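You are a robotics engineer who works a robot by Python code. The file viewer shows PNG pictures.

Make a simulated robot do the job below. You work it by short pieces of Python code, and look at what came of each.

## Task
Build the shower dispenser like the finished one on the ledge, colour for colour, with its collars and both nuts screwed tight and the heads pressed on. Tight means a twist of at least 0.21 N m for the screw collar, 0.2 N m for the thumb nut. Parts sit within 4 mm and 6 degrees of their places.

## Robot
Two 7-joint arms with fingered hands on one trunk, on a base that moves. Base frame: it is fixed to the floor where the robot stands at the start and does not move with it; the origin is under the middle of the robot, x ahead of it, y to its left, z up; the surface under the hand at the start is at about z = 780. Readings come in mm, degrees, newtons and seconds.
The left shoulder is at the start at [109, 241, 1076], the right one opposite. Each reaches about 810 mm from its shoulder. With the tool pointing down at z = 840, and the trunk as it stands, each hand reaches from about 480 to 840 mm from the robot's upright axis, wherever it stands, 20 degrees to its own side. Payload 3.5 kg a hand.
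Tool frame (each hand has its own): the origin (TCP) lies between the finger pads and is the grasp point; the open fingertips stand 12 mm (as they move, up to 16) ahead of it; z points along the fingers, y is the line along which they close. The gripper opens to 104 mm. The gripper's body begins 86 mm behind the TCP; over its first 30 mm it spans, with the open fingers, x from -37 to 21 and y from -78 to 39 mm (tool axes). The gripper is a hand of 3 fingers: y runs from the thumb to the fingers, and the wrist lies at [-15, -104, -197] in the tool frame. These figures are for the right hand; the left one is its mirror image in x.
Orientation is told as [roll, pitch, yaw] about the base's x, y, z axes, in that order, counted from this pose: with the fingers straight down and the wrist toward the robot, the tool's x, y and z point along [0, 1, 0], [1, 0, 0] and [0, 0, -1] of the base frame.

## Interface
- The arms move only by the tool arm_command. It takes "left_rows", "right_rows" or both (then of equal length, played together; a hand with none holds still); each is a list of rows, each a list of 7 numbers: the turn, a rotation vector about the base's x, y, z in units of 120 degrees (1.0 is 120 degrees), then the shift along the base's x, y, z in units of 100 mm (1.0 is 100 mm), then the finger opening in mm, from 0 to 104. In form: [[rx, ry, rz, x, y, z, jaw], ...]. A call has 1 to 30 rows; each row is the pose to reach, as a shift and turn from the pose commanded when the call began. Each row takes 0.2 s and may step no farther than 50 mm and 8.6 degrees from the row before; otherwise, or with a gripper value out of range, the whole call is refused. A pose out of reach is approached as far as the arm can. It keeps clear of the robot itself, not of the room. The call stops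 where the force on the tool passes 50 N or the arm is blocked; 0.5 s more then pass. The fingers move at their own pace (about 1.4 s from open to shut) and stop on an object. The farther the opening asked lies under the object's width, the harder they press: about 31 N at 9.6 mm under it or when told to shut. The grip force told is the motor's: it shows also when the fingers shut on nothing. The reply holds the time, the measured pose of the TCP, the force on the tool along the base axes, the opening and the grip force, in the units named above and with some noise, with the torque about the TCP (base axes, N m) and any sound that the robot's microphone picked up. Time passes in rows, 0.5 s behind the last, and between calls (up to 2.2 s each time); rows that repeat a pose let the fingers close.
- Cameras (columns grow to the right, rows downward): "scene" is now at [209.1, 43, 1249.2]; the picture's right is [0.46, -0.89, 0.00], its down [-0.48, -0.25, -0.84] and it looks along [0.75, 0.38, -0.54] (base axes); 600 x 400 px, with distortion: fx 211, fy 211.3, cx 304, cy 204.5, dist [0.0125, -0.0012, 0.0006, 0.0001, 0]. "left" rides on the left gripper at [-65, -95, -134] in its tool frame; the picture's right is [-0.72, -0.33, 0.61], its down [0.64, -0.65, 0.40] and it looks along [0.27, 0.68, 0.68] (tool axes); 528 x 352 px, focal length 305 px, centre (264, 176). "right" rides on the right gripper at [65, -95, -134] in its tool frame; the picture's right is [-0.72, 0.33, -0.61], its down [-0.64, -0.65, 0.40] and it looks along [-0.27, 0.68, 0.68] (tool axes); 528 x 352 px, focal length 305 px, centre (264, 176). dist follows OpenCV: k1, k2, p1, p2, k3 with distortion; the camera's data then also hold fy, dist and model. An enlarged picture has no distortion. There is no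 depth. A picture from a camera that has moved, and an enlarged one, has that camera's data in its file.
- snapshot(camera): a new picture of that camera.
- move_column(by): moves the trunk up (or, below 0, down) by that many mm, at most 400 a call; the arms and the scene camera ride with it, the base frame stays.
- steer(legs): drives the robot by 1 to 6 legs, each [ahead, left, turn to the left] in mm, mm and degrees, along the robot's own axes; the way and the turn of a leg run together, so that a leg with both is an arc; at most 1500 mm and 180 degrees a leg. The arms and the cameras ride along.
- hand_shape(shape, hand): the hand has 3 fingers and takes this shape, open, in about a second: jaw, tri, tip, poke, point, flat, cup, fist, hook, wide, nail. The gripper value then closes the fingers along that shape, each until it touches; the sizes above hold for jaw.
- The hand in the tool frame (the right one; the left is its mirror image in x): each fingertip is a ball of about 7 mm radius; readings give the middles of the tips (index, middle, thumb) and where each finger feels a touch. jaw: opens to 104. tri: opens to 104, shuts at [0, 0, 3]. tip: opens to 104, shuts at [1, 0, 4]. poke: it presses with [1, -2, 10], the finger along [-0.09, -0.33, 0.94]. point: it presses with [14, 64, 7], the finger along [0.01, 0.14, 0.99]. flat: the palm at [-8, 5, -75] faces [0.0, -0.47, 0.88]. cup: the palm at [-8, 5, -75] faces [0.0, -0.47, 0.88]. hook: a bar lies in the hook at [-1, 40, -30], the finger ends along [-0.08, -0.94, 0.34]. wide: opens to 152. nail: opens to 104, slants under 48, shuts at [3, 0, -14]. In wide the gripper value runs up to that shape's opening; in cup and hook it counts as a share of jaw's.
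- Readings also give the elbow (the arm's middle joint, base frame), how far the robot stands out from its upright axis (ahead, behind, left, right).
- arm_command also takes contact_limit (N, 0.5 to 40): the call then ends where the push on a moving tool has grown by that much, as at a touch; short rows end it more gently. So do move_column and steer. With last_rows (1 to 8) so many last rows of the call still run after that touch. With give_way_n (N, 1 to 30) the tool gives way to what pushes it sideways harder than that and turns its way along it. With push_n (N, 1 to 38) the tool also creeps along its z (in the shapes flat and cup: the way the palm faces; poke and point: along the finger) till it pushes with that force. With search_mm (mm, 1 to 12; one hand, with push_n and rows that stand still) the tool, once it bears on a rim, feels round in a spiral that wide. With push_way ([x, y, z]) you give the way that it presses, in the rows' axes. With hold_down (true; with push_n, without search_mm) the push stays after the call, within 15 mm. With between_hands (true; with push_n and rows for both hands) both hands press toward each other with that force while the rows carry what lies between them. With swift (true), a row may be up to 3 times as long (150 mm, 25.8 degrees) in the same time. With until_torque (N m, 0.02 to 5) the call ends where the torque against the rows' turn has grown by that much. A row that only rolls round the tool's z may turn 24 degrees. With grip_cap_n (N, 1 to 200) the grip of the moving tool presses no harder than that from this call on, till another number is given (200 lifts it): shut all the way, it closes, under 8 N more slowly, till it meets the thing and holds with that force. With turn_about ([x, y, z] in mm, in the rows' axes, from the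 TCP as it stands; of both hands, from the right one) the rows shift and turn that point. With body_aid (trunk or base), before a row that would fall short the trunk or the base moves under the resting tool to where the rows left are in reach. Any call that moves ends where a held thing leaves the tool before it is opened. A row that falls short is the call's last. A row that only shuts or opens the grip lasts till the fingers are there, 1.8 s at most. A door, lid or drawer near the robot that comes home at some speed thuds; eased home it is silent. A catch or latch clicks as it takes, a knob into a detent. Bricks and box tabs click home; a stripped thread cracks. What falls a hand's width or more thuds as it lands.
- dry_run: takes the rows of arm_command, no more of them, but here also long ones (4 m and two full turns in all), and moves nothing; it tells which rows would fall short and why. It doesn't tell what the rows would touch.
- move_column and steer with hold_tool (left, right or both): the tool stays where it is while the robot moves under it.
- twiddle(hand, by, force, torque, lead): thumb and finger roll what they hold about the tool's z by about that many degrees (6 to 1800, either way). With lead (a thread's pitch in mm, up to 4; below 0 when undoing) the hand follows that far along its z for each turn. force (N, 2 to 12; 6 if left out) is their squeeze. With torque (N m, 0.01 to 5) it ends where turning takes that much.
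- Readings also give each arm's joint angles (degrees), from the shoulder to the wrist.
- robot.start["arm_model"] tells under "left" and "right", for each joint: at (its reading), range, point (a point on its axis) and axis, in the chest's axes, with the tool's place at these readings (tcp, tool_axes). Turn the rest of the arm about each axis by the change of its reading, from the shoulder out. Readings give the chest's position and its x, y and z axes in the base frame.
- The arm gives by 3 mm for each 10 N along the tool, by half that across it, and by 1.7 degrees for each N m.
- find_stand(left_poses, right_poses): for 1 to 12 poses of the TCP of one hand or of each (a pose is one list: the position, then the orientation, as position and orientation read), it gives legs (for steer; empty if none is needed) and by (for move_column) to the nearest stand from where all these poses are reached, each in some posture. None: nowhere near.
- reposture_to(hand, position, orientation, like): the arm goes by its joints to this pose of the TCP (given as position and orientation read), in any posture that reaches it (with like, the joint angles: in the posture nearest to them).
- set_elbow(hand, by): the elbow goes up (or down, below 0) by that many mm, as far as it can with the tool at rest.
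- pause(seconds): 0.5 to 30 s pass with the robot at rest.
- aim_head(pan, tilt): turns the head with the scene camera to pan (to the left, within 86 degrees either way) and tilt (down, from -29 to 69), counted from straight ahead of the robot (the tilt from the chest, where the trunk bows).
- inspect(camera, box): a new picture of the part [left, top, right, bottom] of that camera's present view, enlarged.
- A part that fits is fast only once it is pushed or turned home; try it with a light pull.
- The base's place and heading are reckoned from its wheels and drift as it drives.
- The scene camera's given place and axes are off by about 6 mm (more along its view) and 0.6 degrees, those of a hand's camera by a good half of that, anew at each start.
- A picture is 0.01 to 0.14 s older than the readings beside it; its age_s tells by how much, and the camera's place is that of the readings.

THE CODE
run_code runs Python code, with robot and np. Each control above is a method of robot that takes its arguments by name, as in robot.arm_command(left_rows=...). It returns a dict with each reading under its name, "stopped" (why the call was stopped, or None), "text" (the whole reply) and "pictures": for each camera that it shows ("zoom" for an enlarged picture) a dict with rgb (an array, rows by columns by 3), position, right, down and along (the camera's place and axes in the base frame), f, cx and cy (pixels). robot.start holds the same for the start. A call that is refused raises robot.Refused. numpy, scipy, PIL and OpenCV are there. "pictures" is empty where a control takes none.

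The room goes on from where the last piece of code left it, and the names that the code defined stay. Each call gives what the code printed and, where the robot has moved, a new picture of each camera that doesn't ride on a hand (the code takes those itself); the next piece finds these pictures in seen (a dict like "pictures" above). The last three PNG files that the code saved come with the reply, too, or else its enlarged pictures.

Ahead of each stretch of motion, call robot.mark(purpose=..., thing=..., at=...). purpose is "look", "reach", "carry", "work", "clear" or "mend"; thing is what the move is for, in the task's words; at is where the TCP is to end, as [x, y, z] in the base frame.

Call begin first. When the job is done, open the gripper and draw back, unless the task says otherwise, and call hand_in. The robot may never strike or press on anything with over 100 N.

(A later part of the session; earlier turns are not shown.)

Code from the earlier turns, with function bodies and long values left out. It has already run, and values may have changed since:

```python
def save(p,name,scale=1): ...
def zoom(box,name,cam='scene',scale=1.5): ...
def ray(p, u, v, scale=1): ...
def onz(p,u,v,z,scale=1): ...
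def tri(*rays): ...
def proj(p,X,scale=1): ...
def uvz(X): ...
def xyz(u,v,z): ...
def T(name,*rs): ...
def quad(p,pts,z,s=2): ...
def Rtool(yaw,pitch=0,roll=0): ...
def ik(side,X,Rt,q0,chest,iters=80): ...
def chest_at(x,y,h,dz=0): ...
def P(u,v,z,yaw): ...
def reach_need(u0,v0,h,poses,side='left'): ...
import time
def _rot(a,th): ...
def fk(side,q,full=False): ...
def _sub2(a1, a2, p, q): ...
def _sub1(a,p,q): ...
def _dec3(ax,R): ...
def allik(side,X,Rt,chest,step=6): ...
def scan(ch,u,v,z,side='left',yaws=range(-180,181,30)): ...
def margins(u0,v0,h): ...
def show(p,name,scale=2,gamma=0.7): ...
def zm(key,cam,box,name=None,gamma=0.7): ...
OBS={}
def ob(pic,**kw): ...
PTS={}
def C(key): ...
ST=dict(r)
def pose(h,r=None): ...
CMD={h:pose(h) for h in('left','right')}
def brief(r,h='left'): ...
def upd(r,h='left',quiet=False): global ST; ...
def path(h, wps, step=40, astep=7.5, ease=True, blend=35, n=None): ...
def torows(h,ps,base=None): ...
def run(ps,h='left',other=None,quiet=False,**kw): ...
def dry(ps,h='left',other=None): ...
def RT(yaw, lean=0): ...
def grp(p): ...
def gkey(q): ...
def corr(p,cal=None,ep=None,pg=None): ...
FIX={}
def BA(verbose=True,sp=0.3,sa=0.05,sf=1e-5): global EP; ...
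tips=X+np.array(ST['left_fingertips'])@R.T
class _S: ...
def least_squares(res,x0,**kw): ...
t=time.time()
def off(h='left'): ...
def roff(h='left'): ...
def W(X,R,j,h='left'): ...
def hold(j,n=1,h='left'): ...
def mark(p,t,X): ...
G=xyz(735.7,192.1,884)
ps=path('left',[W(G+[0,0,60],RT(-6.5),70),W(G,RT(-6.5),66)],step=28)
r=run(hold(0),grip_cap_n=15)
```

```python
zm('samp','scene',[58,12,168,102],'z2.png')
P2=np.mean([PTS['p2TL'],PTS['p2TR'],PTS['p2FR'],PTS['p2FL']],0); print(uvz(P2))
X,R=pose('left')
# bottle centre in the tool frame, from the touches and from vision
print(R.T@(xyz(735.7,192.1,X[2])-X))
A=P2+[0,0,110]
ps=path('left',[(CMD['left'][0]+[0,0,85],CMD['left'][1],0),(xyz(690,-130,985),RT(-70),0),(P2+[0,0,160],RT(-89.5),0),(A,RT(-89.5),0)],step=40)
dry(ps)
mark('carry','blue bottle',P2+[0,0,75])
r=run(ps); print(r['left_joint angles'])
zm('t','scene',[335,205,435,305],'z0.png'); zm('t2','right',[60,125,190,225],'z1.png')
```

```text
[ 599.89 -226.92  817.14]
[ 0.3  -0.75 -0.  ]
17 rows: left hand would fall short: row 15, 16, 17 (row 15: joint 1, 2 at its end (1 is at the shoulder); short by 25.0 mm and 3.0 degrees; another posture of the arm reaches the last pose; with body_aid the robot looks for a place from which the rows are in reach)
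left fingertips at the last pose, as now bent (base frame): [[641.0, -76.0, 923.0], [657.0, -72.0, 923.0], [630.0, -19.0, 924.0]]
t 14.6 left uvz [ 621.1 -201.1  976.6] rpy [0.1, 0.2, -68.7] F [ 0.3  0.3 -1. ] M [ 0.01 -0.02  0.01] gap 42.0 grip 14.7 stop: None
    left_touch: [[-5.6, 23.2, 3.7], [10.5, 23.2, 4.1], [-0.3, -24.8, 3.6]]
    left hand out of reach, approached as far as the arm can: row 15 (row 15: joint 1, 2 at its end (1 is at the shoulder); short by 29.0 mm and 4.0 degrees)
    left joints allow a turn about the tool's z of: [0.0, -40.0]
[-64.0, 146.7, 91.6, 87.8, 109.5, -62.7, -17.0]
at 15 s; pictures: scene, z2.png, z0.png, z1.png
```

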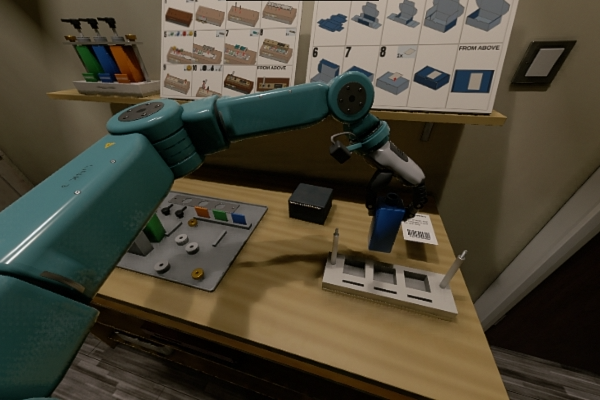

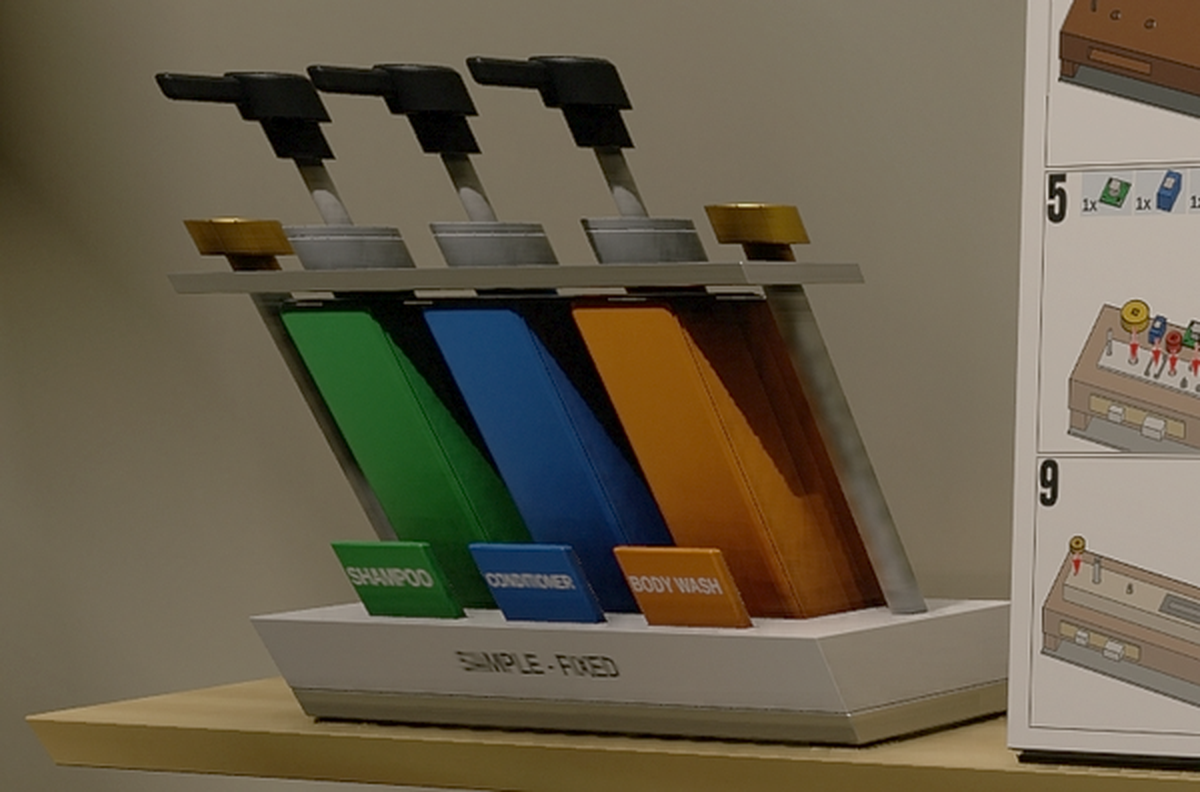

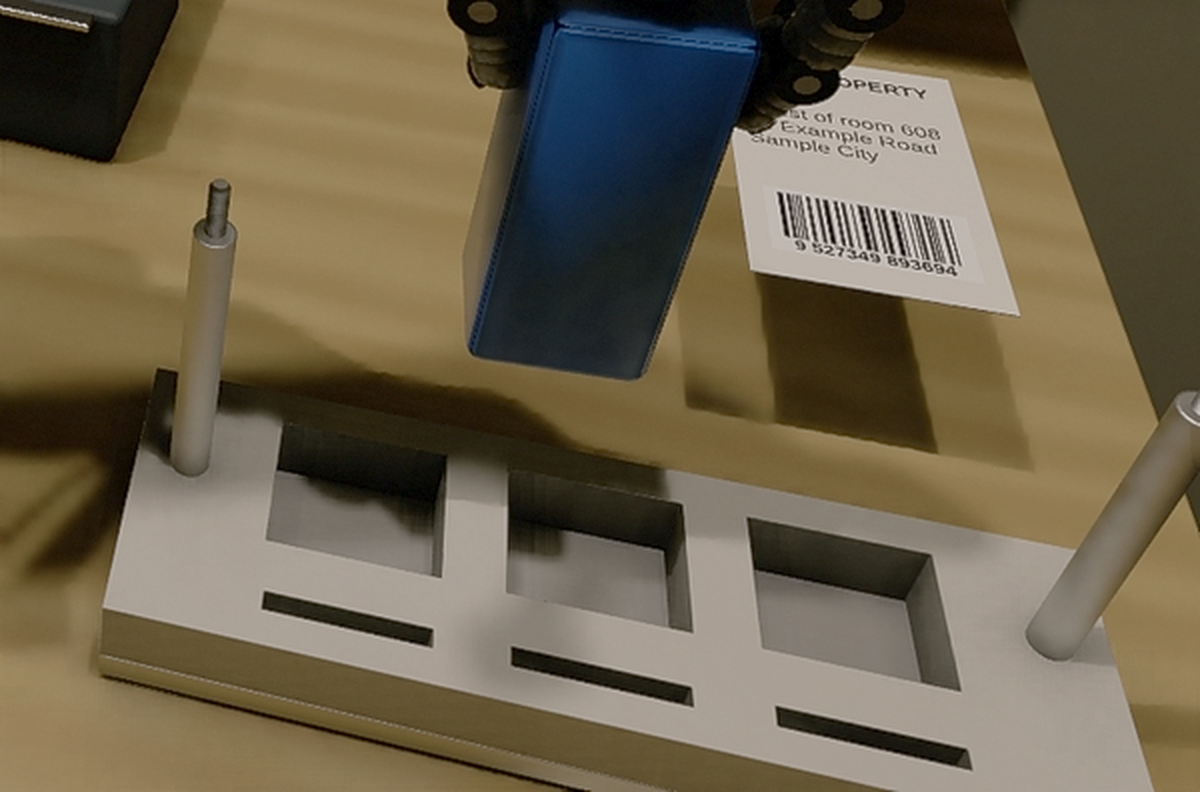

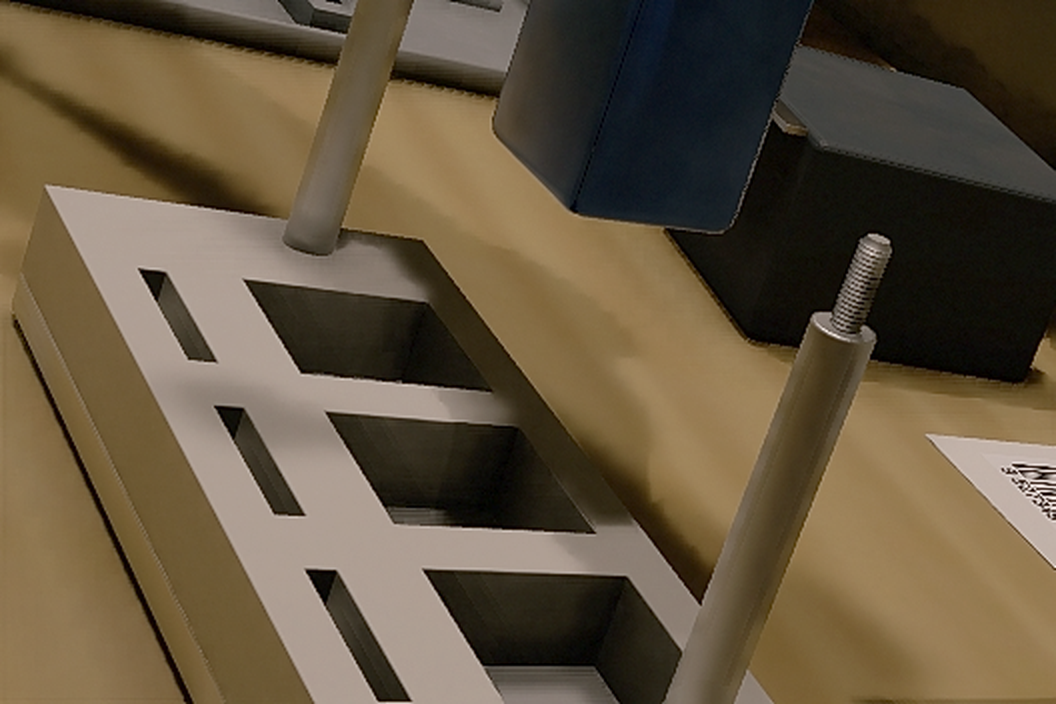

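```python
def chestnow(): return (np.array(ST['chest position']),np.array(ST['chest axes']).T)
def fkw(q,side='left'):
    cp,cR=chestnow(); X,R,pts,_=fk(side,q,True); return cp+cR@X,cR@R,cp+pts@cR.T
def best(X,R,side='left',cond=lambda q:q[5]<0 and q[4]>0 and q[1]<90,step=6):
    s=[s for s in allik(side,X,R,chestnow(),step) if cond(s[0])]
    return max(s,key=lambda s:s[1].min()) if s else None
def jsim(q0,q1):
    for s in np.linspace(0,1,7):
        X,R,pts=fkw(q0+s*(q1-q0)); print('  ',uvz(X).round(),'tilt %.0f'%np.degrees(np.arccos(-R[2,2])),'bottom',uvz(X+R[:,2]*96).round(),'elbow',uvz(pts[3]).round())
q0=np.array(ST['left_joint angles'])
b=best(xyz(600,-227,1060),RT(-89.5));print(b[0].round(),b[1].min()); jsim(q0,b[0])
for tgt in [(470,40,1040,-75),(500,70,1040,-75),(540,100,1040,-75)]:
    ps=path('left',[(xyz(615,-180,1050),RT(-80),0),(xyz(*tgt[:3]),RT(tgt[3]),0)]); dry(ps)
    s=allik('left',xyz(*tgt[:3]),RT(tgt[3]),chestnow(),3); s=[a for a in s if a[0][5]<0]
    a=min(s,key=lambda a:abs(a[0][1]-90)); print(tgt,a[0].round())
```

```text
[125.  27. -87.  80. 119. -70. -20.] 44.82241823545769
code29:10: RuntimeWarning: invalid value encountered in arccos
  X,R,pts=fkw(q0+s*(q1-q0)); print('  ',uvz(X).round(),'tilt %.0f'%np.degrees(np.arccos(-R[2,2])),'bottom',uvz(X+R[:,2]*96).round(),'elbow',uvz(pts[3]).round())
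   [ 621. -202.  978.] tilt nan bottom [ 622. -202.  882.] elbow [ 504.  151. 1131.]
   [ 714.   31. 1059.] tilt 13 bottom [729.  47. 965.] elbow [ 422.  260. 1203.]
   [ 695.  217. 1067.] tilt 7 bottom [707. 220. 971.] elbow [ 334.  342. 1167.]
   [681. 232. 990.] tilt 19 bottom [686. 201. 899.] elbow [ 321.  363. 1069.]
   [698.  78. 962.] tilt 33 bottom [687.  27. 882.] elbow [ 394.  313. 1006.]
   [ 665. -116. 1015.] tilt 27 bottom [ 643. -154.  930.] elbow [ 482.  220. 1049.]
   [ 600. -227. 1060.] tilt nan bottom [ 600. -227.  964.] elbow [ 498.  119. 1178.]
11 rows: every row is in reach
left fingertips at the last pose, as now bent (base frame): [[449.0, 143.0, 1036.0], [463.0, 150.0, 1036.0], [424.0, 194.0, 1036.0]]
(470, 40, 1040, -75) [-50.  95. 101. 130. 123. -79.  -9.]
11 rows: every row is in reach
left fingertips at the last pose, as now bent (base frame): [[469.0, 180.0, 1036.0], [484.0, 187.0, 1036.0], [444.0, 231.0, 1036.0]]
(500, 70, 1040, -75) [-52.  93. 100. 122. 123. -82. -18.]
11 rows: every row is in reach
left fingertips at the last pose, as now bent (base frame): [[499.0, 220.0, 1036.0], [513.0, 227.0, 1036.0], [474.0, 271.0, 1036.0]]
(540, 100, 1040, -75) [-55.  95. 101. 112. 122. -85. -27.]
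at 15 s; pictures: scene
```

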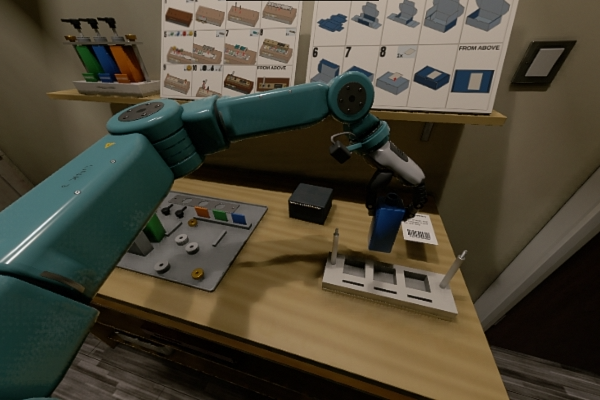

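```python
def safe(ps,h='left',other=None):
    args={h+'_rows':torows(h,ps)}
    t=robot.dry_run(**args)['text']
    if not t.startswith('every row'): print(t); raise RuntimeError('not in reach')
    return ps
mark('mend','blue bottle: change the shoulder posture to reach the pocket',xyz(490,55,1045))
ps=safe(path('left',[(xyz(610,-175,1052),RT(-82),0),(xyz(490,55,1045),RT(-75),0)],step=45))
r=run(ps); print(r['left_joint angles'],r['left_elbow'])
q0=np.array(ST['left_joint angles'])
for tg in [(600,-227,1060,-89.5),(560,-100,1060,-82),(510,10,1050,-78)]:
    b=best(xyz(*tg[:3]),RT(tg[3]));print(tg,b[0].round(),b[1].min()); jsim(q0,b[0])
```

```text
t 17.0 left uvz [ 489.5   53.7 1045. ] rpy [-0.2, -0.4, -58.6] F [ 0.4 -0.9 -0.1] M [ 0.01  0.02 -0.02] gap 40.9 grip 15.0 stop: None
    left_touch: [[-5.8, 23.1, 4.5], [10.4, 22.8, 3.2], [-0.1, -25.4, 2.9]]
    left joints allow a turn about the tool's z of: [160.0, -180.0]
[-35.4, 94.4, 84.8, 125.2, 123.8, -79.8, -14.0] [214.1, 434.6, 1111.0]
(600, -227, 1060, -89.5) [125.  27. -87.  80. 119. -70. -20.] 45.032132042869364
   [ 488.   54. 1045.] tilt nan bottom [489.  53. 949.] elbow [ 329.  358. 1109.]
   [ 524.   96. 1042.] tilt 14 bottom [521.  73. 949.] elbow [ 299.  369. 1059.]
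   [ 559.   88. 1025.] tilt 29 bottom [551.  42. 941.] elbow [317. 353. 997.]
   [ 591.   17. 1019.] tilt 40 bottom [571. -41. 945.] elbow [377. 308. 963.]
   [ 598.  -92. 1034.] tilt 39 bottom [ 568. -144.  960.] elbow [452. 244. 985.]
   [ 585. -188. 1049.] tilt 25 bottom [ 559. -219.  962.] elbow [ 501.  177. 1065.]
   [ 600. -227. 1060.] tilt nan bottom [ 600. -227.  964.] elbow [ 498.  120. 1178.]
(560, -100, 1060, -82) [124.  52. -81. 106. 115. -74.  -9.] 38.247221733996454
   [ 488.   54. 1045.] tilt nan bottom [489.  53. 949.] elbow [ 329.  358. 1109.]
   [ 508.   79. 1043.] tilt 7 bottom [506.  67. 948.] elbow [ 308.  367. 1080.]
   [ 526.   75. 1036.] tilt 16 bottom [521.  48. 944.] elbow [ 316.  362. 1042.]
   [ 542.   36. 1034.] tilt 23 bottom [531.   0. 946.] elbow [ 353.  342. 1017.]
   [ 549.  -23. 1042.] tilt 23 bottom [535. -57. 953.] elbow [ 404.  310. 1025.]
   [ 550.  -77. 1051.] tilt 15 bottom [537. -99. 959.] elbow [ 446.  274. 1074.]
   [ 560. -100. 1060.] tilt nan bottom [ 560. -100.  964.] elbow [ 458.  244. 1152.]
(510, 10, 1050, -78) [103.  72. -52. 121. 117. -85.  -8.] 23.05152779817
   [ 488.   54. 1045.] tilt nan bottom [489.  53. 949.] elbow [ 329.  358. 1109.]
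   [ 494.   73. 1044.] tilt 2 bottom [494.  70. 948.] elbow [ 314.  365. 1097.]
   [ 498.   79. 1041.] tilt 5 bottom [497.  71. 945.] elbow [ 312.  366. 1078.]
   [ 503.   70. 1038.] tilt 8 bottom [499.  58. 943.] elbow [ 323.  361. 1061.]
   [ 506.   51. 1039.] tilt 8 bottom [502.  38. 944.] elbow [ 346.  351. 1054.]
   [ 508.   28. 1043.] tilt 6 bottom [505.  18. 947.] elbow [ 373.  337. 1064.]
   [ 510.   10. 1050.] tilt nan bottom [510.  10. 954.] elbow [ 395.  322. 1093.]
at 17 s; pictures: scene
```

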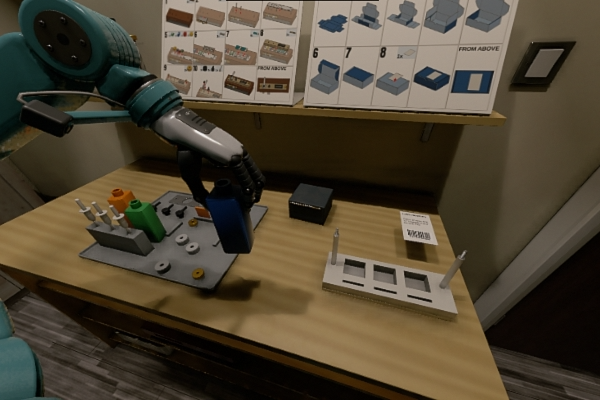

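```python
b=best(xyz(510,10,1050),RT(-78))
r=robot.reposture_to(hand='left',position=[float(a) for a in xyz(510,10,1050)],orientation=[0,0,-78+16.3],like=[float(a) for a in b[0]])
upd(r); CMD['left']=(xyz(510,10,1050),RT(-78)); print(r['left_joint angles'],r['left_elbow'],r['left_fingertips'])
ps=path('left',[(xyz(590,-190,1055),RT(-87),0),(P2+[0,0,175],RT(-89.5),0),(P2+[0,0,112],RT(-89.5),0)],step=42)
dry(ps)
```

```text
Traceback (most recent call last):
  File "code31", line 3, in <module>
    r=robot.reposture_to(hand='left',position=[float(a) for a in xyz(510,10,1050)],orientation=[0,0,-78+16.3],like=[float(a) for a in b[0]])
Refused: it found no way there; nothing moved
at 17 s; pictures: scene
```

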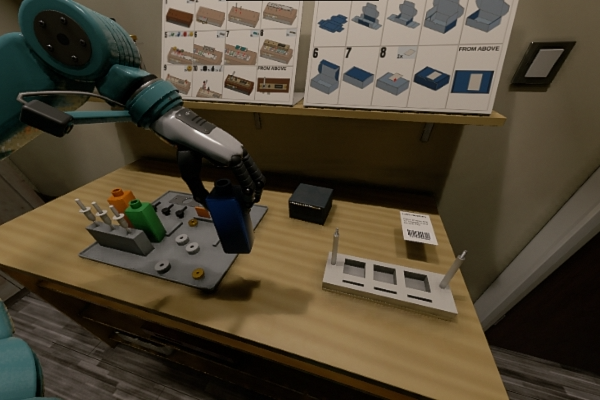

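```python
X,R=pose('left')
for q,m,el in allik('left',X,R,chestnow(),5):
    if q[5]<0 and abs(q[1]-90)<30: print(q.round(),round(m.min()),el.round())
ps=path('left',[(xyz(590,-190,1055),RT(-87),0),(P2+[0,0,175],RT(-89.5),0),(P2+[0,0,112],RT(-89.5),0)],step=42)
dry(ps)
print(ST['text'])
```

```text
[ 77.  79. -22. 125. 118. -89.  -8.] 19 [ 247.  432. 1069.]
[ 90.  83. -38. 125. 121. -85. -11.] 19 [ 233.  435. 1086.]
[125.  85. -75. 125. 123. -81. -13.] 19 [ 221.  436. 1103.]
[-55.  95. 105. 125. 123. -81. -13.] 11 [ 221.  436. 1103.]
[ -7.  96.  54. 125. 125. -77. -16.] 19 [ 209.  435. 1120.]
[ 16.  99.  29. 125. 128. -74. -19.] 19 [ 197.  433. 1138.]
[ 25. 103.  18. 125. 131. -70. -22.] 19 [ 187.  429. 1156.]
[ 29. 107.  11. 125. 134. -67. -25.] 19 [ 178.  423. 1174.]
[ 31. 111.   6. 125. 138. -64. -29.] 19 [ 169.  416. 1192.]
[ 32. 115.   3. 125. 142. -61. -33.] 19 [ 162.  407. 1210.]
[ 33. 120.   0. 125. 146. -58. -37.] 18 [ 156.  397. 1228.]
[  66.   62.   -1.  125.  111. -106.   -1.] 9 [ 304.  407. 1013.]
[  67.   67.   -4.  125.  113. -101.   -3.] 14 [ 289.  416. 1026.]
[ 68.  71.  -8. 125. 115. -97.  -4.] 18 [ 275.  423. 1039.]
[ 71.  75. -14. 125. 116. -93.  -6.] 19 [ 260.  428. 1054.]
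12 rows: left hand would fall short: row 9, 10, 11, 12 (row 9: joint 2 at its end (1 is at the shoulder); short by 30.0 mm and 1.0 degrees; another posture of the arm reaches the last pose; with body_aid the robot looks for a place from which the rows are in reach)
left fingertips at the last pose, as now bent (base frame): [[641.0, -79.0, 925.0], [657.0, -75.0, 925.0], [630.0, -23.0, 926.0]]
time: 17.0
left_position: [454.8, 188.9, 1045.0]
left_orientation: [-0.2, -0.4, -58.6]
left_force: [0.6, -0.8, -0.1]
left_moment: [0.0, 0.02, -0.02]
left_finger_gap: 40.9
left_gripper_force: 15.0
left_shape: jaw
left_fingertips: [[-6.0, 27.4, 3.8], [10.8, 28.0, 4.1], [-0.4, -30.0, 3.0]]
left_touch: [[-5.8, 23.1, 4.5], [10.4, 22.8, 3.2], [-0.1, -25.4, 2.9]]
left_joint angles: [-35.4, 94.4, 84.8, 125.2, 123.8, -79.8, -14.0]
left_elbow: [214.1, 434.6, 1111.0]
right_position: [666.8, -397.9, 974.9]
right_orientation: [23.1, -33.0, 54.8]
right_force: [0.2, 0.2, 0.0]
right_moment: [0.02, 0.0, -0.02]
right_finger_gap: 103.7
right_gripper_force: 0.0
right_shape: jaw
right_fingertips: [[6.1, 57.8, 3.5], [-11.0, 58.8, 4.3], [-0.1, -59.5, 1.5]]
right_joint angles: [70.7, 58.8, -36.5, 71.5, 133.8, -77.1, -48.5]
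right_elbow: [363.3, -588.8, 1002.5]
left joints allow a turn about the tool's z of: [160.0, -180.0]
trunk travel left (down, up): [-175.0, 579.0]
robot x, y, heading: [83.8, -108.1, 1.9]
stands out: [629.0, 240.0, 604.0, 573.0]
chest position: [173.1, -105.0, 1082.3]
chest axes: [[0.9681, 0.033, -0.2484], [-0.0341, 0.9994, -0.0002], [0.2482, 0.0086, 0.9687]]
head pan, tilt: [29.9, 36.9]
at 17 s; pictures: scene
```

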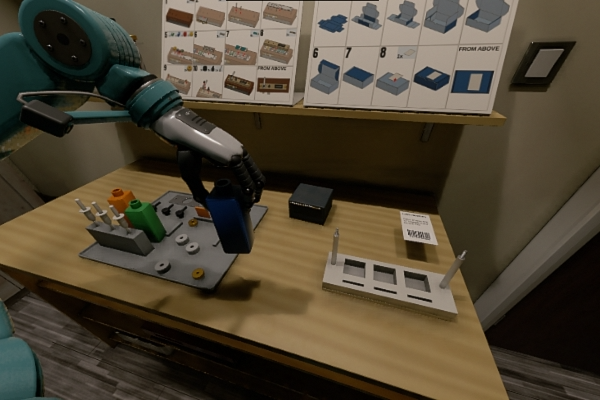

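```python
done=False
for tg,like in [((492,50,1048,-75),[77,79,-22,125,118,-89,-8]),((492,50,1048,-75),[68,71,-8,125,115,-97,-4]),((510,70,1048,-70),[70,78,-20,120,115,-85,-8]),((540,60,1048,-70),None)]:
    if like is None: like=best(xyz(*tg[:3]),RT(tg[3]))[0]
    try:
        r=robot.reposture_to(hand='left',position=[float(a) for a in xyz(*tg[:3])],orientation=[0,0,tg[3]+16.3],like=[float(a) for a in like]); done=True
        upd(r); CMD['left']=(xyz(*tg[:3]),RT(tg[3])); print(tg,r['left_joint angles'],r['left_elbow'],r['left_fingertips']); break
    except robot.Refused as e: print(tg,e)
ps=path('left',[(xyz(590,-190,1055),RT(-87),0),(P2+[0,0,175],RT(-89.5),0),(P2+[0,0,112],RT(-89.5),0)],step=42)
dry(ps)
```

```text
t 21.4 left uvz [ 491.9   50.9 1048.3] rpy [-0.2, 0.3, -58.3] F [-0.4 -0.7  0. ] M [-0.01 -0.04 -0.02] gap 40.9 grip 14.8 stop: None
    left_touch: [[-5.3, 22.8, 4.4], [10.8, 23.3, 4.4], [0.6, -24.6, 2.5]]
(492, 50, 1048, -75) [-67.6, 98.4, 124.4, 123.0, 122.9, -86.7, -9.0] [243.8, 437.5, 1085.2] [[-6.0, 27.4, 3.8], [10.8, 28.0, 4.1], [-0.4, -30.0, 3.0]]
12 rows: left hand would fall short: row 9, 10, 11, 12 (row 9: joint 2 at its end (1 is at the shoulder); short by 29.0 mm and 1.0 degrees; another posture of the arm reaches the last pose; with body_aid the robot looks for a place from which the rows are in reach)
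left fingertips at the last pose, as now bent (base frame): [[642.0, -77.0, 925.0], [658.0, -73.0, 925.0], [631.0, -21.0, 926.0]]
at 21 s; pictures: scene
```

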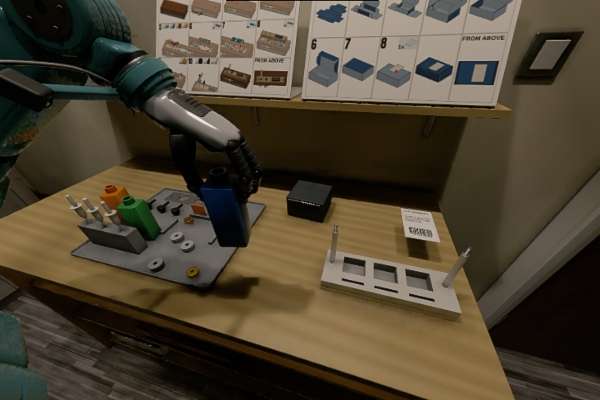

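```python
print(ST['text']); np.set_printoptions(precision=3); print({k:v for k,v in seen['scene'].items() if k!='rgb'}); np.set_printoptions(precision=2)
print(robot.reposture_to.__doc__); print([a for a in dir(robot) if not a.startswith('_')])
```

```text
time: 21.4
left_position: [457.8, 186.9, 1048.3]
left_orientation: [-0.2, 0.3, -58.3]
left_force: [-0.2, -0.8, 0.0]
left_moment: [0.0, -0.04, -0.02]
left_finger_gap: 40.9
left_gripper_force: 14.8
left_shape: jaw
left_fingertips: [[-6.0, 27.4, 3.8], [10.8, 28.0, 4.1], [-0.4, -30.0, 3.0]]
left_touch: [[-5.3, 22.8, 4.4], [10.8, 23.3, 4.4], [0.6, -24.6, 2.5]]
left_joint angles: [-67.6, 98.4, 124.4, 123.0, 122.9, -86.7, -9.0]
left_elbow: [243.8, 437.5, 1085.2]
right_position: [667.1, -397.9, 974.8]
right_orientation: [23.1, -33.0, 54.8]
right_force: [-0.5, -0.4, -0.2]
right_moment: [0.05, -0.01, 0.01]
right_finger_gap: 103.4
right_gripper_force: 0.0
right_shape: jaw
right_fingertips: [[6.1, 57.8, 3.5], [-11.0, 58.8, 4.3], [-0.1, -59.5, 1.5]]
right_joint angles: [73.8, 60.9, -38.0, 73.6, 135.4, -76.5, -46.7]
right_elbow: [365.3, -591.9, 993.1]
trunk travel left (down, up): [-159.0, 595.0]
robot x, y, heading: [83.8, -108.1, 1.9]
stands out: [629.0, 240.0, 604.0, 576.0]
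chest position: [180.6, -105.7, 1065.3]
chest axes: [[0.963, 0.0329, -0.2675], [-0.0341, 0.9994, 0.0], [0.2673, 0.0091, 0.9636]]
head pan, tilt: [29.9, 36.9]
{'position': array([ 295.9,  -55.5, 1225.9]), 'right': array([ 0.528, -0.849, -0.   ]), 'down': array([-0.51 , -0.317, -0.799]), 'along': array([ 0.679,  0.422, -0.601]), 'f': 211.0, 'cx': 304.0, 'cy': 204.5, 'fy': 211.3, 'dist': array([ 0.013, -0.001,  0.001,  0.   ,  0.   ]), 'model': 'radial', 'age_s': 0.046}
None
['Refused', 'start']
at 21 s; pictures: none, as the robot has not moved
```

```python
import itertools
def ok(ps,h='left'):
    return robot.dry_run(**{h+'_rows':torows(h,ps)})['text'].split('\n')[0]
t=time.time();good=[]
for u,v,z,y in itertools.product((430,490),(110,170,230),(970,1048),(-75,-40)):
    ps=path('left',[(xyz(u,v,z),RT(y),0),(xyz(500,-60,min(z,985)),RT(-80),0),(xyz(530,-200,985),RT(-89.5),0),(P2+[0,0,150],RT(-89.5),0),(P2+[0,0,112],RT(-89.5),0)],step=46)
    if len(ps)>30: continue
    s=ok(ps); print((u,v,z,y),len(ps),s[:130])
print(time.time()-t)
```

```text
(430, 110, 970, -75) 14 every row is in reach
(430, 110, 970, -40) 17 left hand would fall short: row 5, 6, 7, 15, 16, 17 (row 5: joint 4 at its end (1 is at the shoulder); short by 13.0 mm and 4.0 de
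(430, 110, 1048, -75) 13 every row is in reach
(430, 110, 1048, -40) 17 left hand would fall short: row 15, 16, 17 (row 15: joint 2 at its end (1 is at the shoulder); short by 6.0 mm and 0.0 degrees; an
(430, 170, 970, -75) 16 every row is in reach
(430, 170, 970, -40) 17 every row is in reach
(430, 170, 1048, -75) 15 every row is in reach
(430, 170, 1048, -40) 17 left hand would fall short: row 15, 16, 17 (row 15: joint 2 at its end (1 is at the shoulder); short by 7.0 mm and 0.0 degrees; an
(430, 230, 970, -75) 18 every row is in reach
(430, 230, 970, -40) 18 every row is in reach
(430, 230, 1048, -75) 18 left hand would fall short: row 16, 17, 18 (row 16: joint 2 at its end (1 is at the shoulder); short by 8.0 mm and 0.0 degrees; an
(430, 230, 1048, -40) 18 every row is in reach
(490, 110, 970, -75) 13 every row is in reach
(490, 110, 970, -40) 17 every row is in reach
(490, 110, 1048, -75) 12 left hand would fall short: row 10, 11, 12 (row 10: joint 2 at its end (1 is at the shoulder); short by 8.0 mm and 0.0 degrees; an
(490, 110, 1048, -40) 17 left hand would fall short: row 15, 16, 17 (row 15: joint 2 at its end (1 is at the shoulder); short by 6.0 mm and 0.0 degrees; an
(490, 170, 970, -75) 15 every row is in reach
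(490, 170, 970, -40) 17 left hand would fall short: row 15, 16, 17 (row 15: joint 2 at its end (1 is at the shoulder); short by 7.0 mm and 0.0 degrees; an
(490, 170, 1048, -75) 15 every row is in reach
(490, 170, 1048, -40) 17 left hand would fall short: row 15, 16, 17 (row 15: joint 2 at its end (1 is at the shoulder); short by 7.0 mm and 0.0 degrees; an
(490, 230, 970, -75) 18 every row is in reach
(490, 230, 970, -40) 18 every row is in reach
(490, 230, 1048, -75) 17 every row is in reach
(490, 230, 1048, -40) 18 left hand would fall short: row 16, 17, 18 (row 16: joint 2 at its end (1 is at the shoulder); short by 7.0 mm and 0.0 degrees; an
21.71795082092285
at 21 s; pictures: scene
```

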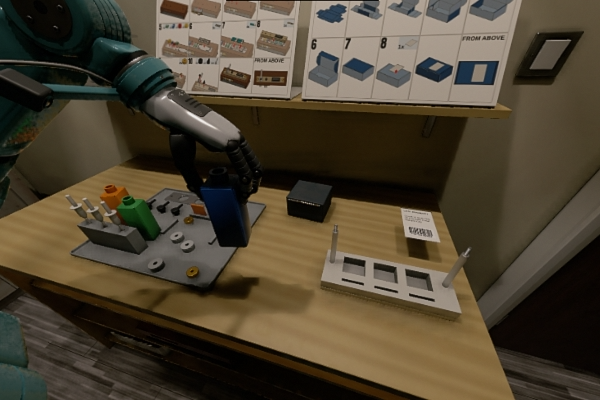

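```python
t=time.time()
for u,v,z,y in [(490,110,970,-75),(430,110,970,-75),(430,110,1048,-75),(430,170,970,-75),(490,170,970,-75),(490,170,1048,-75),(490,230,970,-75),(490,110,970,-40),(490,230,970,-40),(430,230,970,-40)]:
    ps=path('left',[(xyz(u,v,z),RT(y),0),(xyz(500,-60,min(z,985)),RT(-80),0),(xyz(530,-200,985),RT(-89.5),0),(xyz(600,-345,985),RT(-80),0)],step=46)
    s=ok(ps); print((u,v,z,y),len(ps),s[:150])
print(time.time()-t)
```

```text
(490, 110, 970, -75) 14 every row is in reach
(430, 110, 970, -75) 15 every row is in reach
(430, 110, 1048, -75) 15 left hand would fall short: row 11, 12, 13, 14, 15 (row 11: joint 2 at its end (1 is at the shoulder); short by 8.0 mm and 0.0 degrees; another postur
(430, 170, 970, -75) 17 every row is in reach
(490, 170, 970, -75) 17 every row is in reach
(490, 170, 1048, -75) 16 every row is in reach
(490, 230, 970, -75) 19 every row is in reach
(490, 110, 970, -40) 18 every row is in reach
(490, 230, 970, -40) 19 every row is in reach
(430, 230, 970, -40) 20 every row is in reach
9.650178909301758
at 21 s; pictures: scene
```

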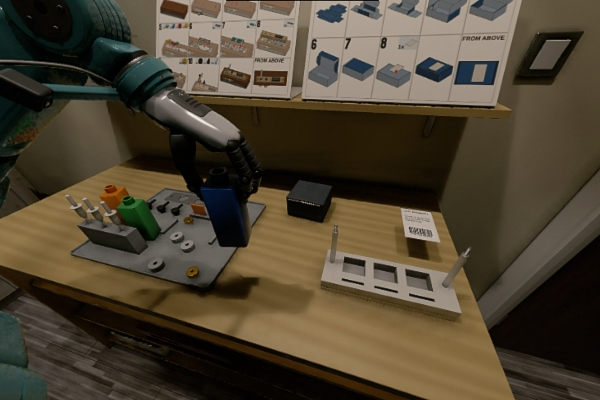

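```python
ps=path('left',[(xyz(480,145,965),RT(-75),0),(xyz(500,-60,970),RT(-80),0)],step=46)
safe(path('left',[(xyz(480,145,965),RT(-75),0),(xyz(500,-60,970),RT(-80),0),(xyz(530,-200,985),RT(-89.5),0),(xyz(600,-345,985),RT(-80),0)],step=46))
r=run(ps); print(r['left_joint angles'],r['left_elbow'],r['chest position'])
ps=safe(path('left',[(xyz(525,-190,975),RT(-89.5),0),(P2+[0,0,140],RT(-89.5),0),(P2+[0,0,110],RT(-89.5),0)],step=40))
if r['left_joint angles'][1]<90:
    mark('carry','blue bottle',P2+[0,0,75])
    r=run(ps); print(r['left_joint angles'],r['left_elbow'],r['chest position'])
    zm('t','scene',[340,215,440,310],'z0.png'); zm('t2','right',[65,135,175,225],'z1.png'); zm('t3','left',None,'z2.png')
```

```text
t 23.6 left uvz [500.3 -60.5 970.1] rpy [-0.1, 0.0, -63.5] F [0.  1.6 0. ] M [ 0.03  0.   -0.01] gap 41.0 grip 15.1 stop: None
    left_touch: [[-5.8, 22.5, 3.4], [10.8, 23.4, 4.2], [-1.3, -25.0, 3.7]]
    left joints allow a turn about the tool's z of: [120.0, -50.0]
[-47.9, 112.0, 83.6, 130.1, 111.4, -60.7, -3.0] [308.0, 408.7, 1120.2] [179.0, -104.4, 1066.3]
left hand would fall short: row 6, 7, 8 (row 6: joint 2 at its end (1 is at the shoulder); short by 7.0 mm and 0.0 degrees; another posture of the arm reaches the last pose; with body_aid the robot looks for a place from which the rows are in reach)
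left fingertips at the last pose, as now bent (base frame): [[642.0, -77.0, 923.0], [658.0, -73.0, 923.0], [630.0, -21.0, 924.0]]
Traceback (most recent call last):
  File "code37", line 5, in <module>
    ps=safe(path('left',[(xyz(525,-190,975),RT(-89.5),0),(P2+[0,0,140],RT(-89.5),0),(P2+[0,0,110],RT(-89.5),0)],step=40))
  File "code30", line 5, in safe
    if not t.startswith('every row'): print(t); raise RuntimeError('not in reach')
                                                ^^^^^^^^^^^^^^^^^^^^^^^^^^^^^^^^^^
RuntimeError: not in reach
at 24 s; pictures: scene
```

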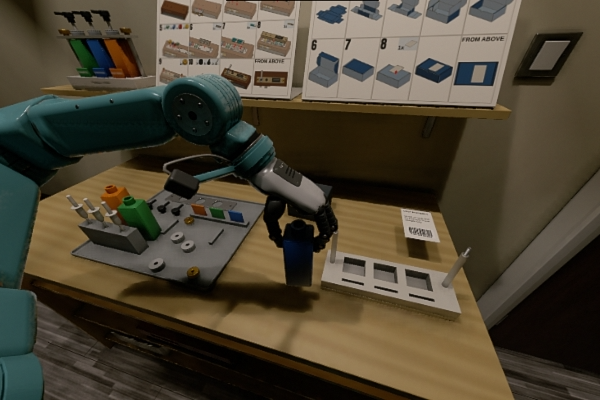

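```python
for tg in [(500,150,960,-75),(500,190,960,-75),(520,230,960,-70),(540,260,960,-70)]:
    print(tg)
    s=[a for a in allik('left',xyz(*tg[:3]),RT(tg[3]),chestnow(),10) if a[0][5]<0 and a[0][4]>0 and 940<a[2][2]<1170]
    for q,m,el in sorted(s,key=lambda a:-a[2][2]): print('  ',q.round(),round(m.min()),el.round())
```

```text
(500, 150, 960, -75)
   [ 60. 115. -38. 121. 139. -64. -54.] 23 [ 119.  415. 1157.]
   [ 75. 109. -47. 121. 132. -70. -47.] 23 [ 123.  427. 1118.]
   [ 99. 104. -65. 121. 126. -77. -41.] 23 [ 133.  434. 1078.]
   [-44.  77.  85. 121. 120. -85. -36.] 22 [ 148.  436. 1039.]
   [136. 103. -95. 121. 120. -85. -36.] 23 [ 148.  436. 1039.]
   [-11.  75.  58. 121. 116. -93. -32.] 22 [ 169.  433. 1003.]
   [ 169.  105. -122.  121.  116.  -93.  -32.] 1 [ 169.  433. 1003.]
   [  10.   69.   43.  121.  112. -101.  -28.] 14 [193. 426. 970.]
   [  23.   63.   37.  121.  109. -109.  -25.] 6 [220. 414. 942.]
(500, 190, 960, -75)
   [ 68. 115. -47. 116. 138. -70. -59.] 26 [ 106.  416. 1142.]
   [ 85. 110. -56. 116. 132. -77. -53.] 28 [ 111.  426. 1103.]
   [109. 106. -74. 116. 126. -83. -47.] 28 [ 121.  432. 1065.]
   [-41.  74.  83. 116. 121. -91. -42.] 24 [ 137.  433. 1028.]
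   [139. 106. -97. 116. 121. -91. -42.] 24 [ 137.  433. 1028.]
   [-14.  72.  63. 116. 116. -98. -38.] 17 [158. 430. 994.]
   [ 166.  108. -117.  116.  116.  -98.  -38.] 4 [158. 430. 994.]
   [   6.   67.   50.  116.  112. -106.  -34.] 9 [183. 424. 964.]
(520, 230, 960, -70)
   [ 58. 118. -44. 108. 144. -68. -66.] 20 [ 110.  409. 1167.]
   [ 72. 113. -50. 108. 136. -74. -60.] 28 [ 109.  420. 1131.]
   [ 90. 109. -61. 108. 129. -80. -54.] 35 [ 114.  428. 1094.]
   [-66.  74. 102. 108. 123. -87. -49.] 0 [ 124.  432. 1058.]
   [114. 106. -78. 108. 123. -87. -49.] 28 [ 124.  432. 1058.]
   [-37.  74.  80. 108. 117. -94. -45.] 21 [ 140.  433. 1024.]
   [ 143.  106. -100.  108.  117.  -94.  -45.] 21 [ 140.  433. 1024.]
   [ -11.   72.   62.  108.  112. -101.  -41.] 14 [161. 430. 992.]
   [ 169.  108. -118.  108.  112. -101.  -41.] 1 [161. 430. 992.]
   [   8.   67.   51.  108.  108. -109.  -38.] 6 [185. 424. 964.]
(540, 260, 960, -70)
   [ 55. 115. -42.  98. 143. -73. -70.] 21 [ 127.  417. 1158.]
   [ 69. 110. -48.  98. 135. -78. -64.] 29 [ 126.  426. 1124.]
   [ 89. 105. -60.  98. 128. -84. -59.] 31 [ 131.  432. 1090.]
   [-63.  77.  99.  98. 122. -91. -54.] 3 [ 141.  436. 1057.]
   [117. 103. -81.  98. 122. -91. -54.] 24 [ 141.  436. 1057.]
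   [-30.  77.  74.  98. 116. -97. -50.] 18 [ 156.  436. 1026.]
   [ 150.  103. -106.   98.  116.  -97.  -50.] 18 [ 156.  436. 1026.]
   [  -4.   74.   56.   98.  110. -105.  -47.] 10 [175. 432. 997.]
   [  14.   69.   46.   98.  105. -112.  -45.] 3 [198. 426. 971.]
at 24 s; pictures: none, as the robot has not moved
```

```python
mark('mend','blue bottle: change the shoulder posture to reach the pocket',xyz(500,155,955))
r=run(safe(path('left',[(xyz(500,155,955),RT(-75),0)],step=46)),quiet=True); print(r['left_joint angles'],r['left_elbow'],r['chest position'])
if r['left_joint angles'][1]<88:
    r=robot.set_elbow(hand='left',by=float(968-r['left_elbow'][2])); upd(r); print(r['left_joint angles'],r['left_elbow'],r['chest position'])
print(ok(path('left',[(xyz(510,-60,965),RT(-80),0),(xyz(530,-200,985),RT(-89.5),0),(xyz(600,-345,985),RT(-80),0)],step=46)))
```

```text
[-42.5, 76.2, 81.6, 121.1, 119.6, -84.5, -37.9] [142.6, 436.3, 1037.7] [178.1, -105.4, 1069.9]
t 27.2 left uvz [501.6 154.6 955. ] rpy [-0.1, 0.0, -58.8] F [-0.6 -0.  -0.3] M [-0.04 -0.01 -0.01] gap 40.9 grip 15.0 stop: None
    left_touch: [[-5.6, 23.2, 3.2], [10.4, 23.2, 3.7], [-1.6, -24.2, 3.0]]
[8.0, 67.7, 43.9, 121.0, 110.7, -101.0, -30.1] [187.8, 423.1, 967.3] [177.1, -104.8, 1071.5]
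every row is in reach
at 27 s; pictures: scene
```

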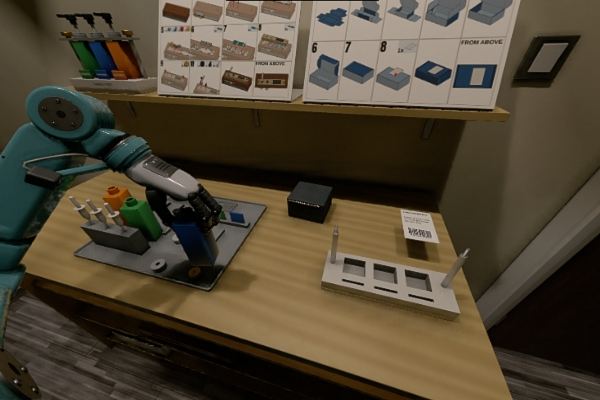

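```python
ps=safe(path('left',[(xyz(515,-150,965),RT(-87),0),(xyz(575,-225,960),RT(-89.5),0),(P2+[0,0,128],RT(-89.5),0),(P2+[0,0,110],RT(-89.5),0)],step=42,blend=25))
mark('carry','blue bottle',P2+[0,0,75])
r=run(ps); print(r['left_joint angles'],r['left_elbow'],r['chest position'])
def zat(key,cam,X,half,name=None,gamma=0.7):
    # zoom on a world point; half = half width in mm
    p=zm('_',cam,None); q=corr(p); uv=proj(q,X)[0]; d=np.linalg.norm(np.array(X)-q['position']); zc=(np.array(X)-q['position'])@q['along']
    w=max(half*p['f']/zc,p['rgb'].shape[1]/12.); H,Wd=p['rgb'].shape[:2]; h=w*2/3
    cx=np.clip(uv[0],w,Wd-w); cy=np.clip(uv[1],h,H-h)
    return zm(key,cam,[cx-w,cy-h,cx+w,cy+h],name,gamma)
zat('t','scene',P2+[0,0,30],110,'z0.png',0.55); zat('t2','right',P2+[0,0,20],80,'z1.png',0.55); zat('t3','left',P2+[0,0,10],90,'z2.png',0.55)
```

```text
t 30.9 left uvz [ 600.2 -230.   926.8] rpy [-0.2, 0.1, -73.3] F [-0.2 -0.8 -0.2] M [-0.03  0.03 -0.02] gap 40.5 grip 15.3 stop: None
    left_touch: [[-5.3, 22.0, 3.5], [10.4, 23.0, 4.7], [-0.6, -25.0, 2.8]]
    left joints allow a turn about the tool's z of: [80.0, -190.0]
[84.2, 20.6, -47.5, 90.9, 78.8, -87.7, -15.8] [462.1, 232.5, 981.6] [176.8, -104.9, 1072.0]
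at 31 s; pictures: scene, z0.png, z1.png, z2.png
```

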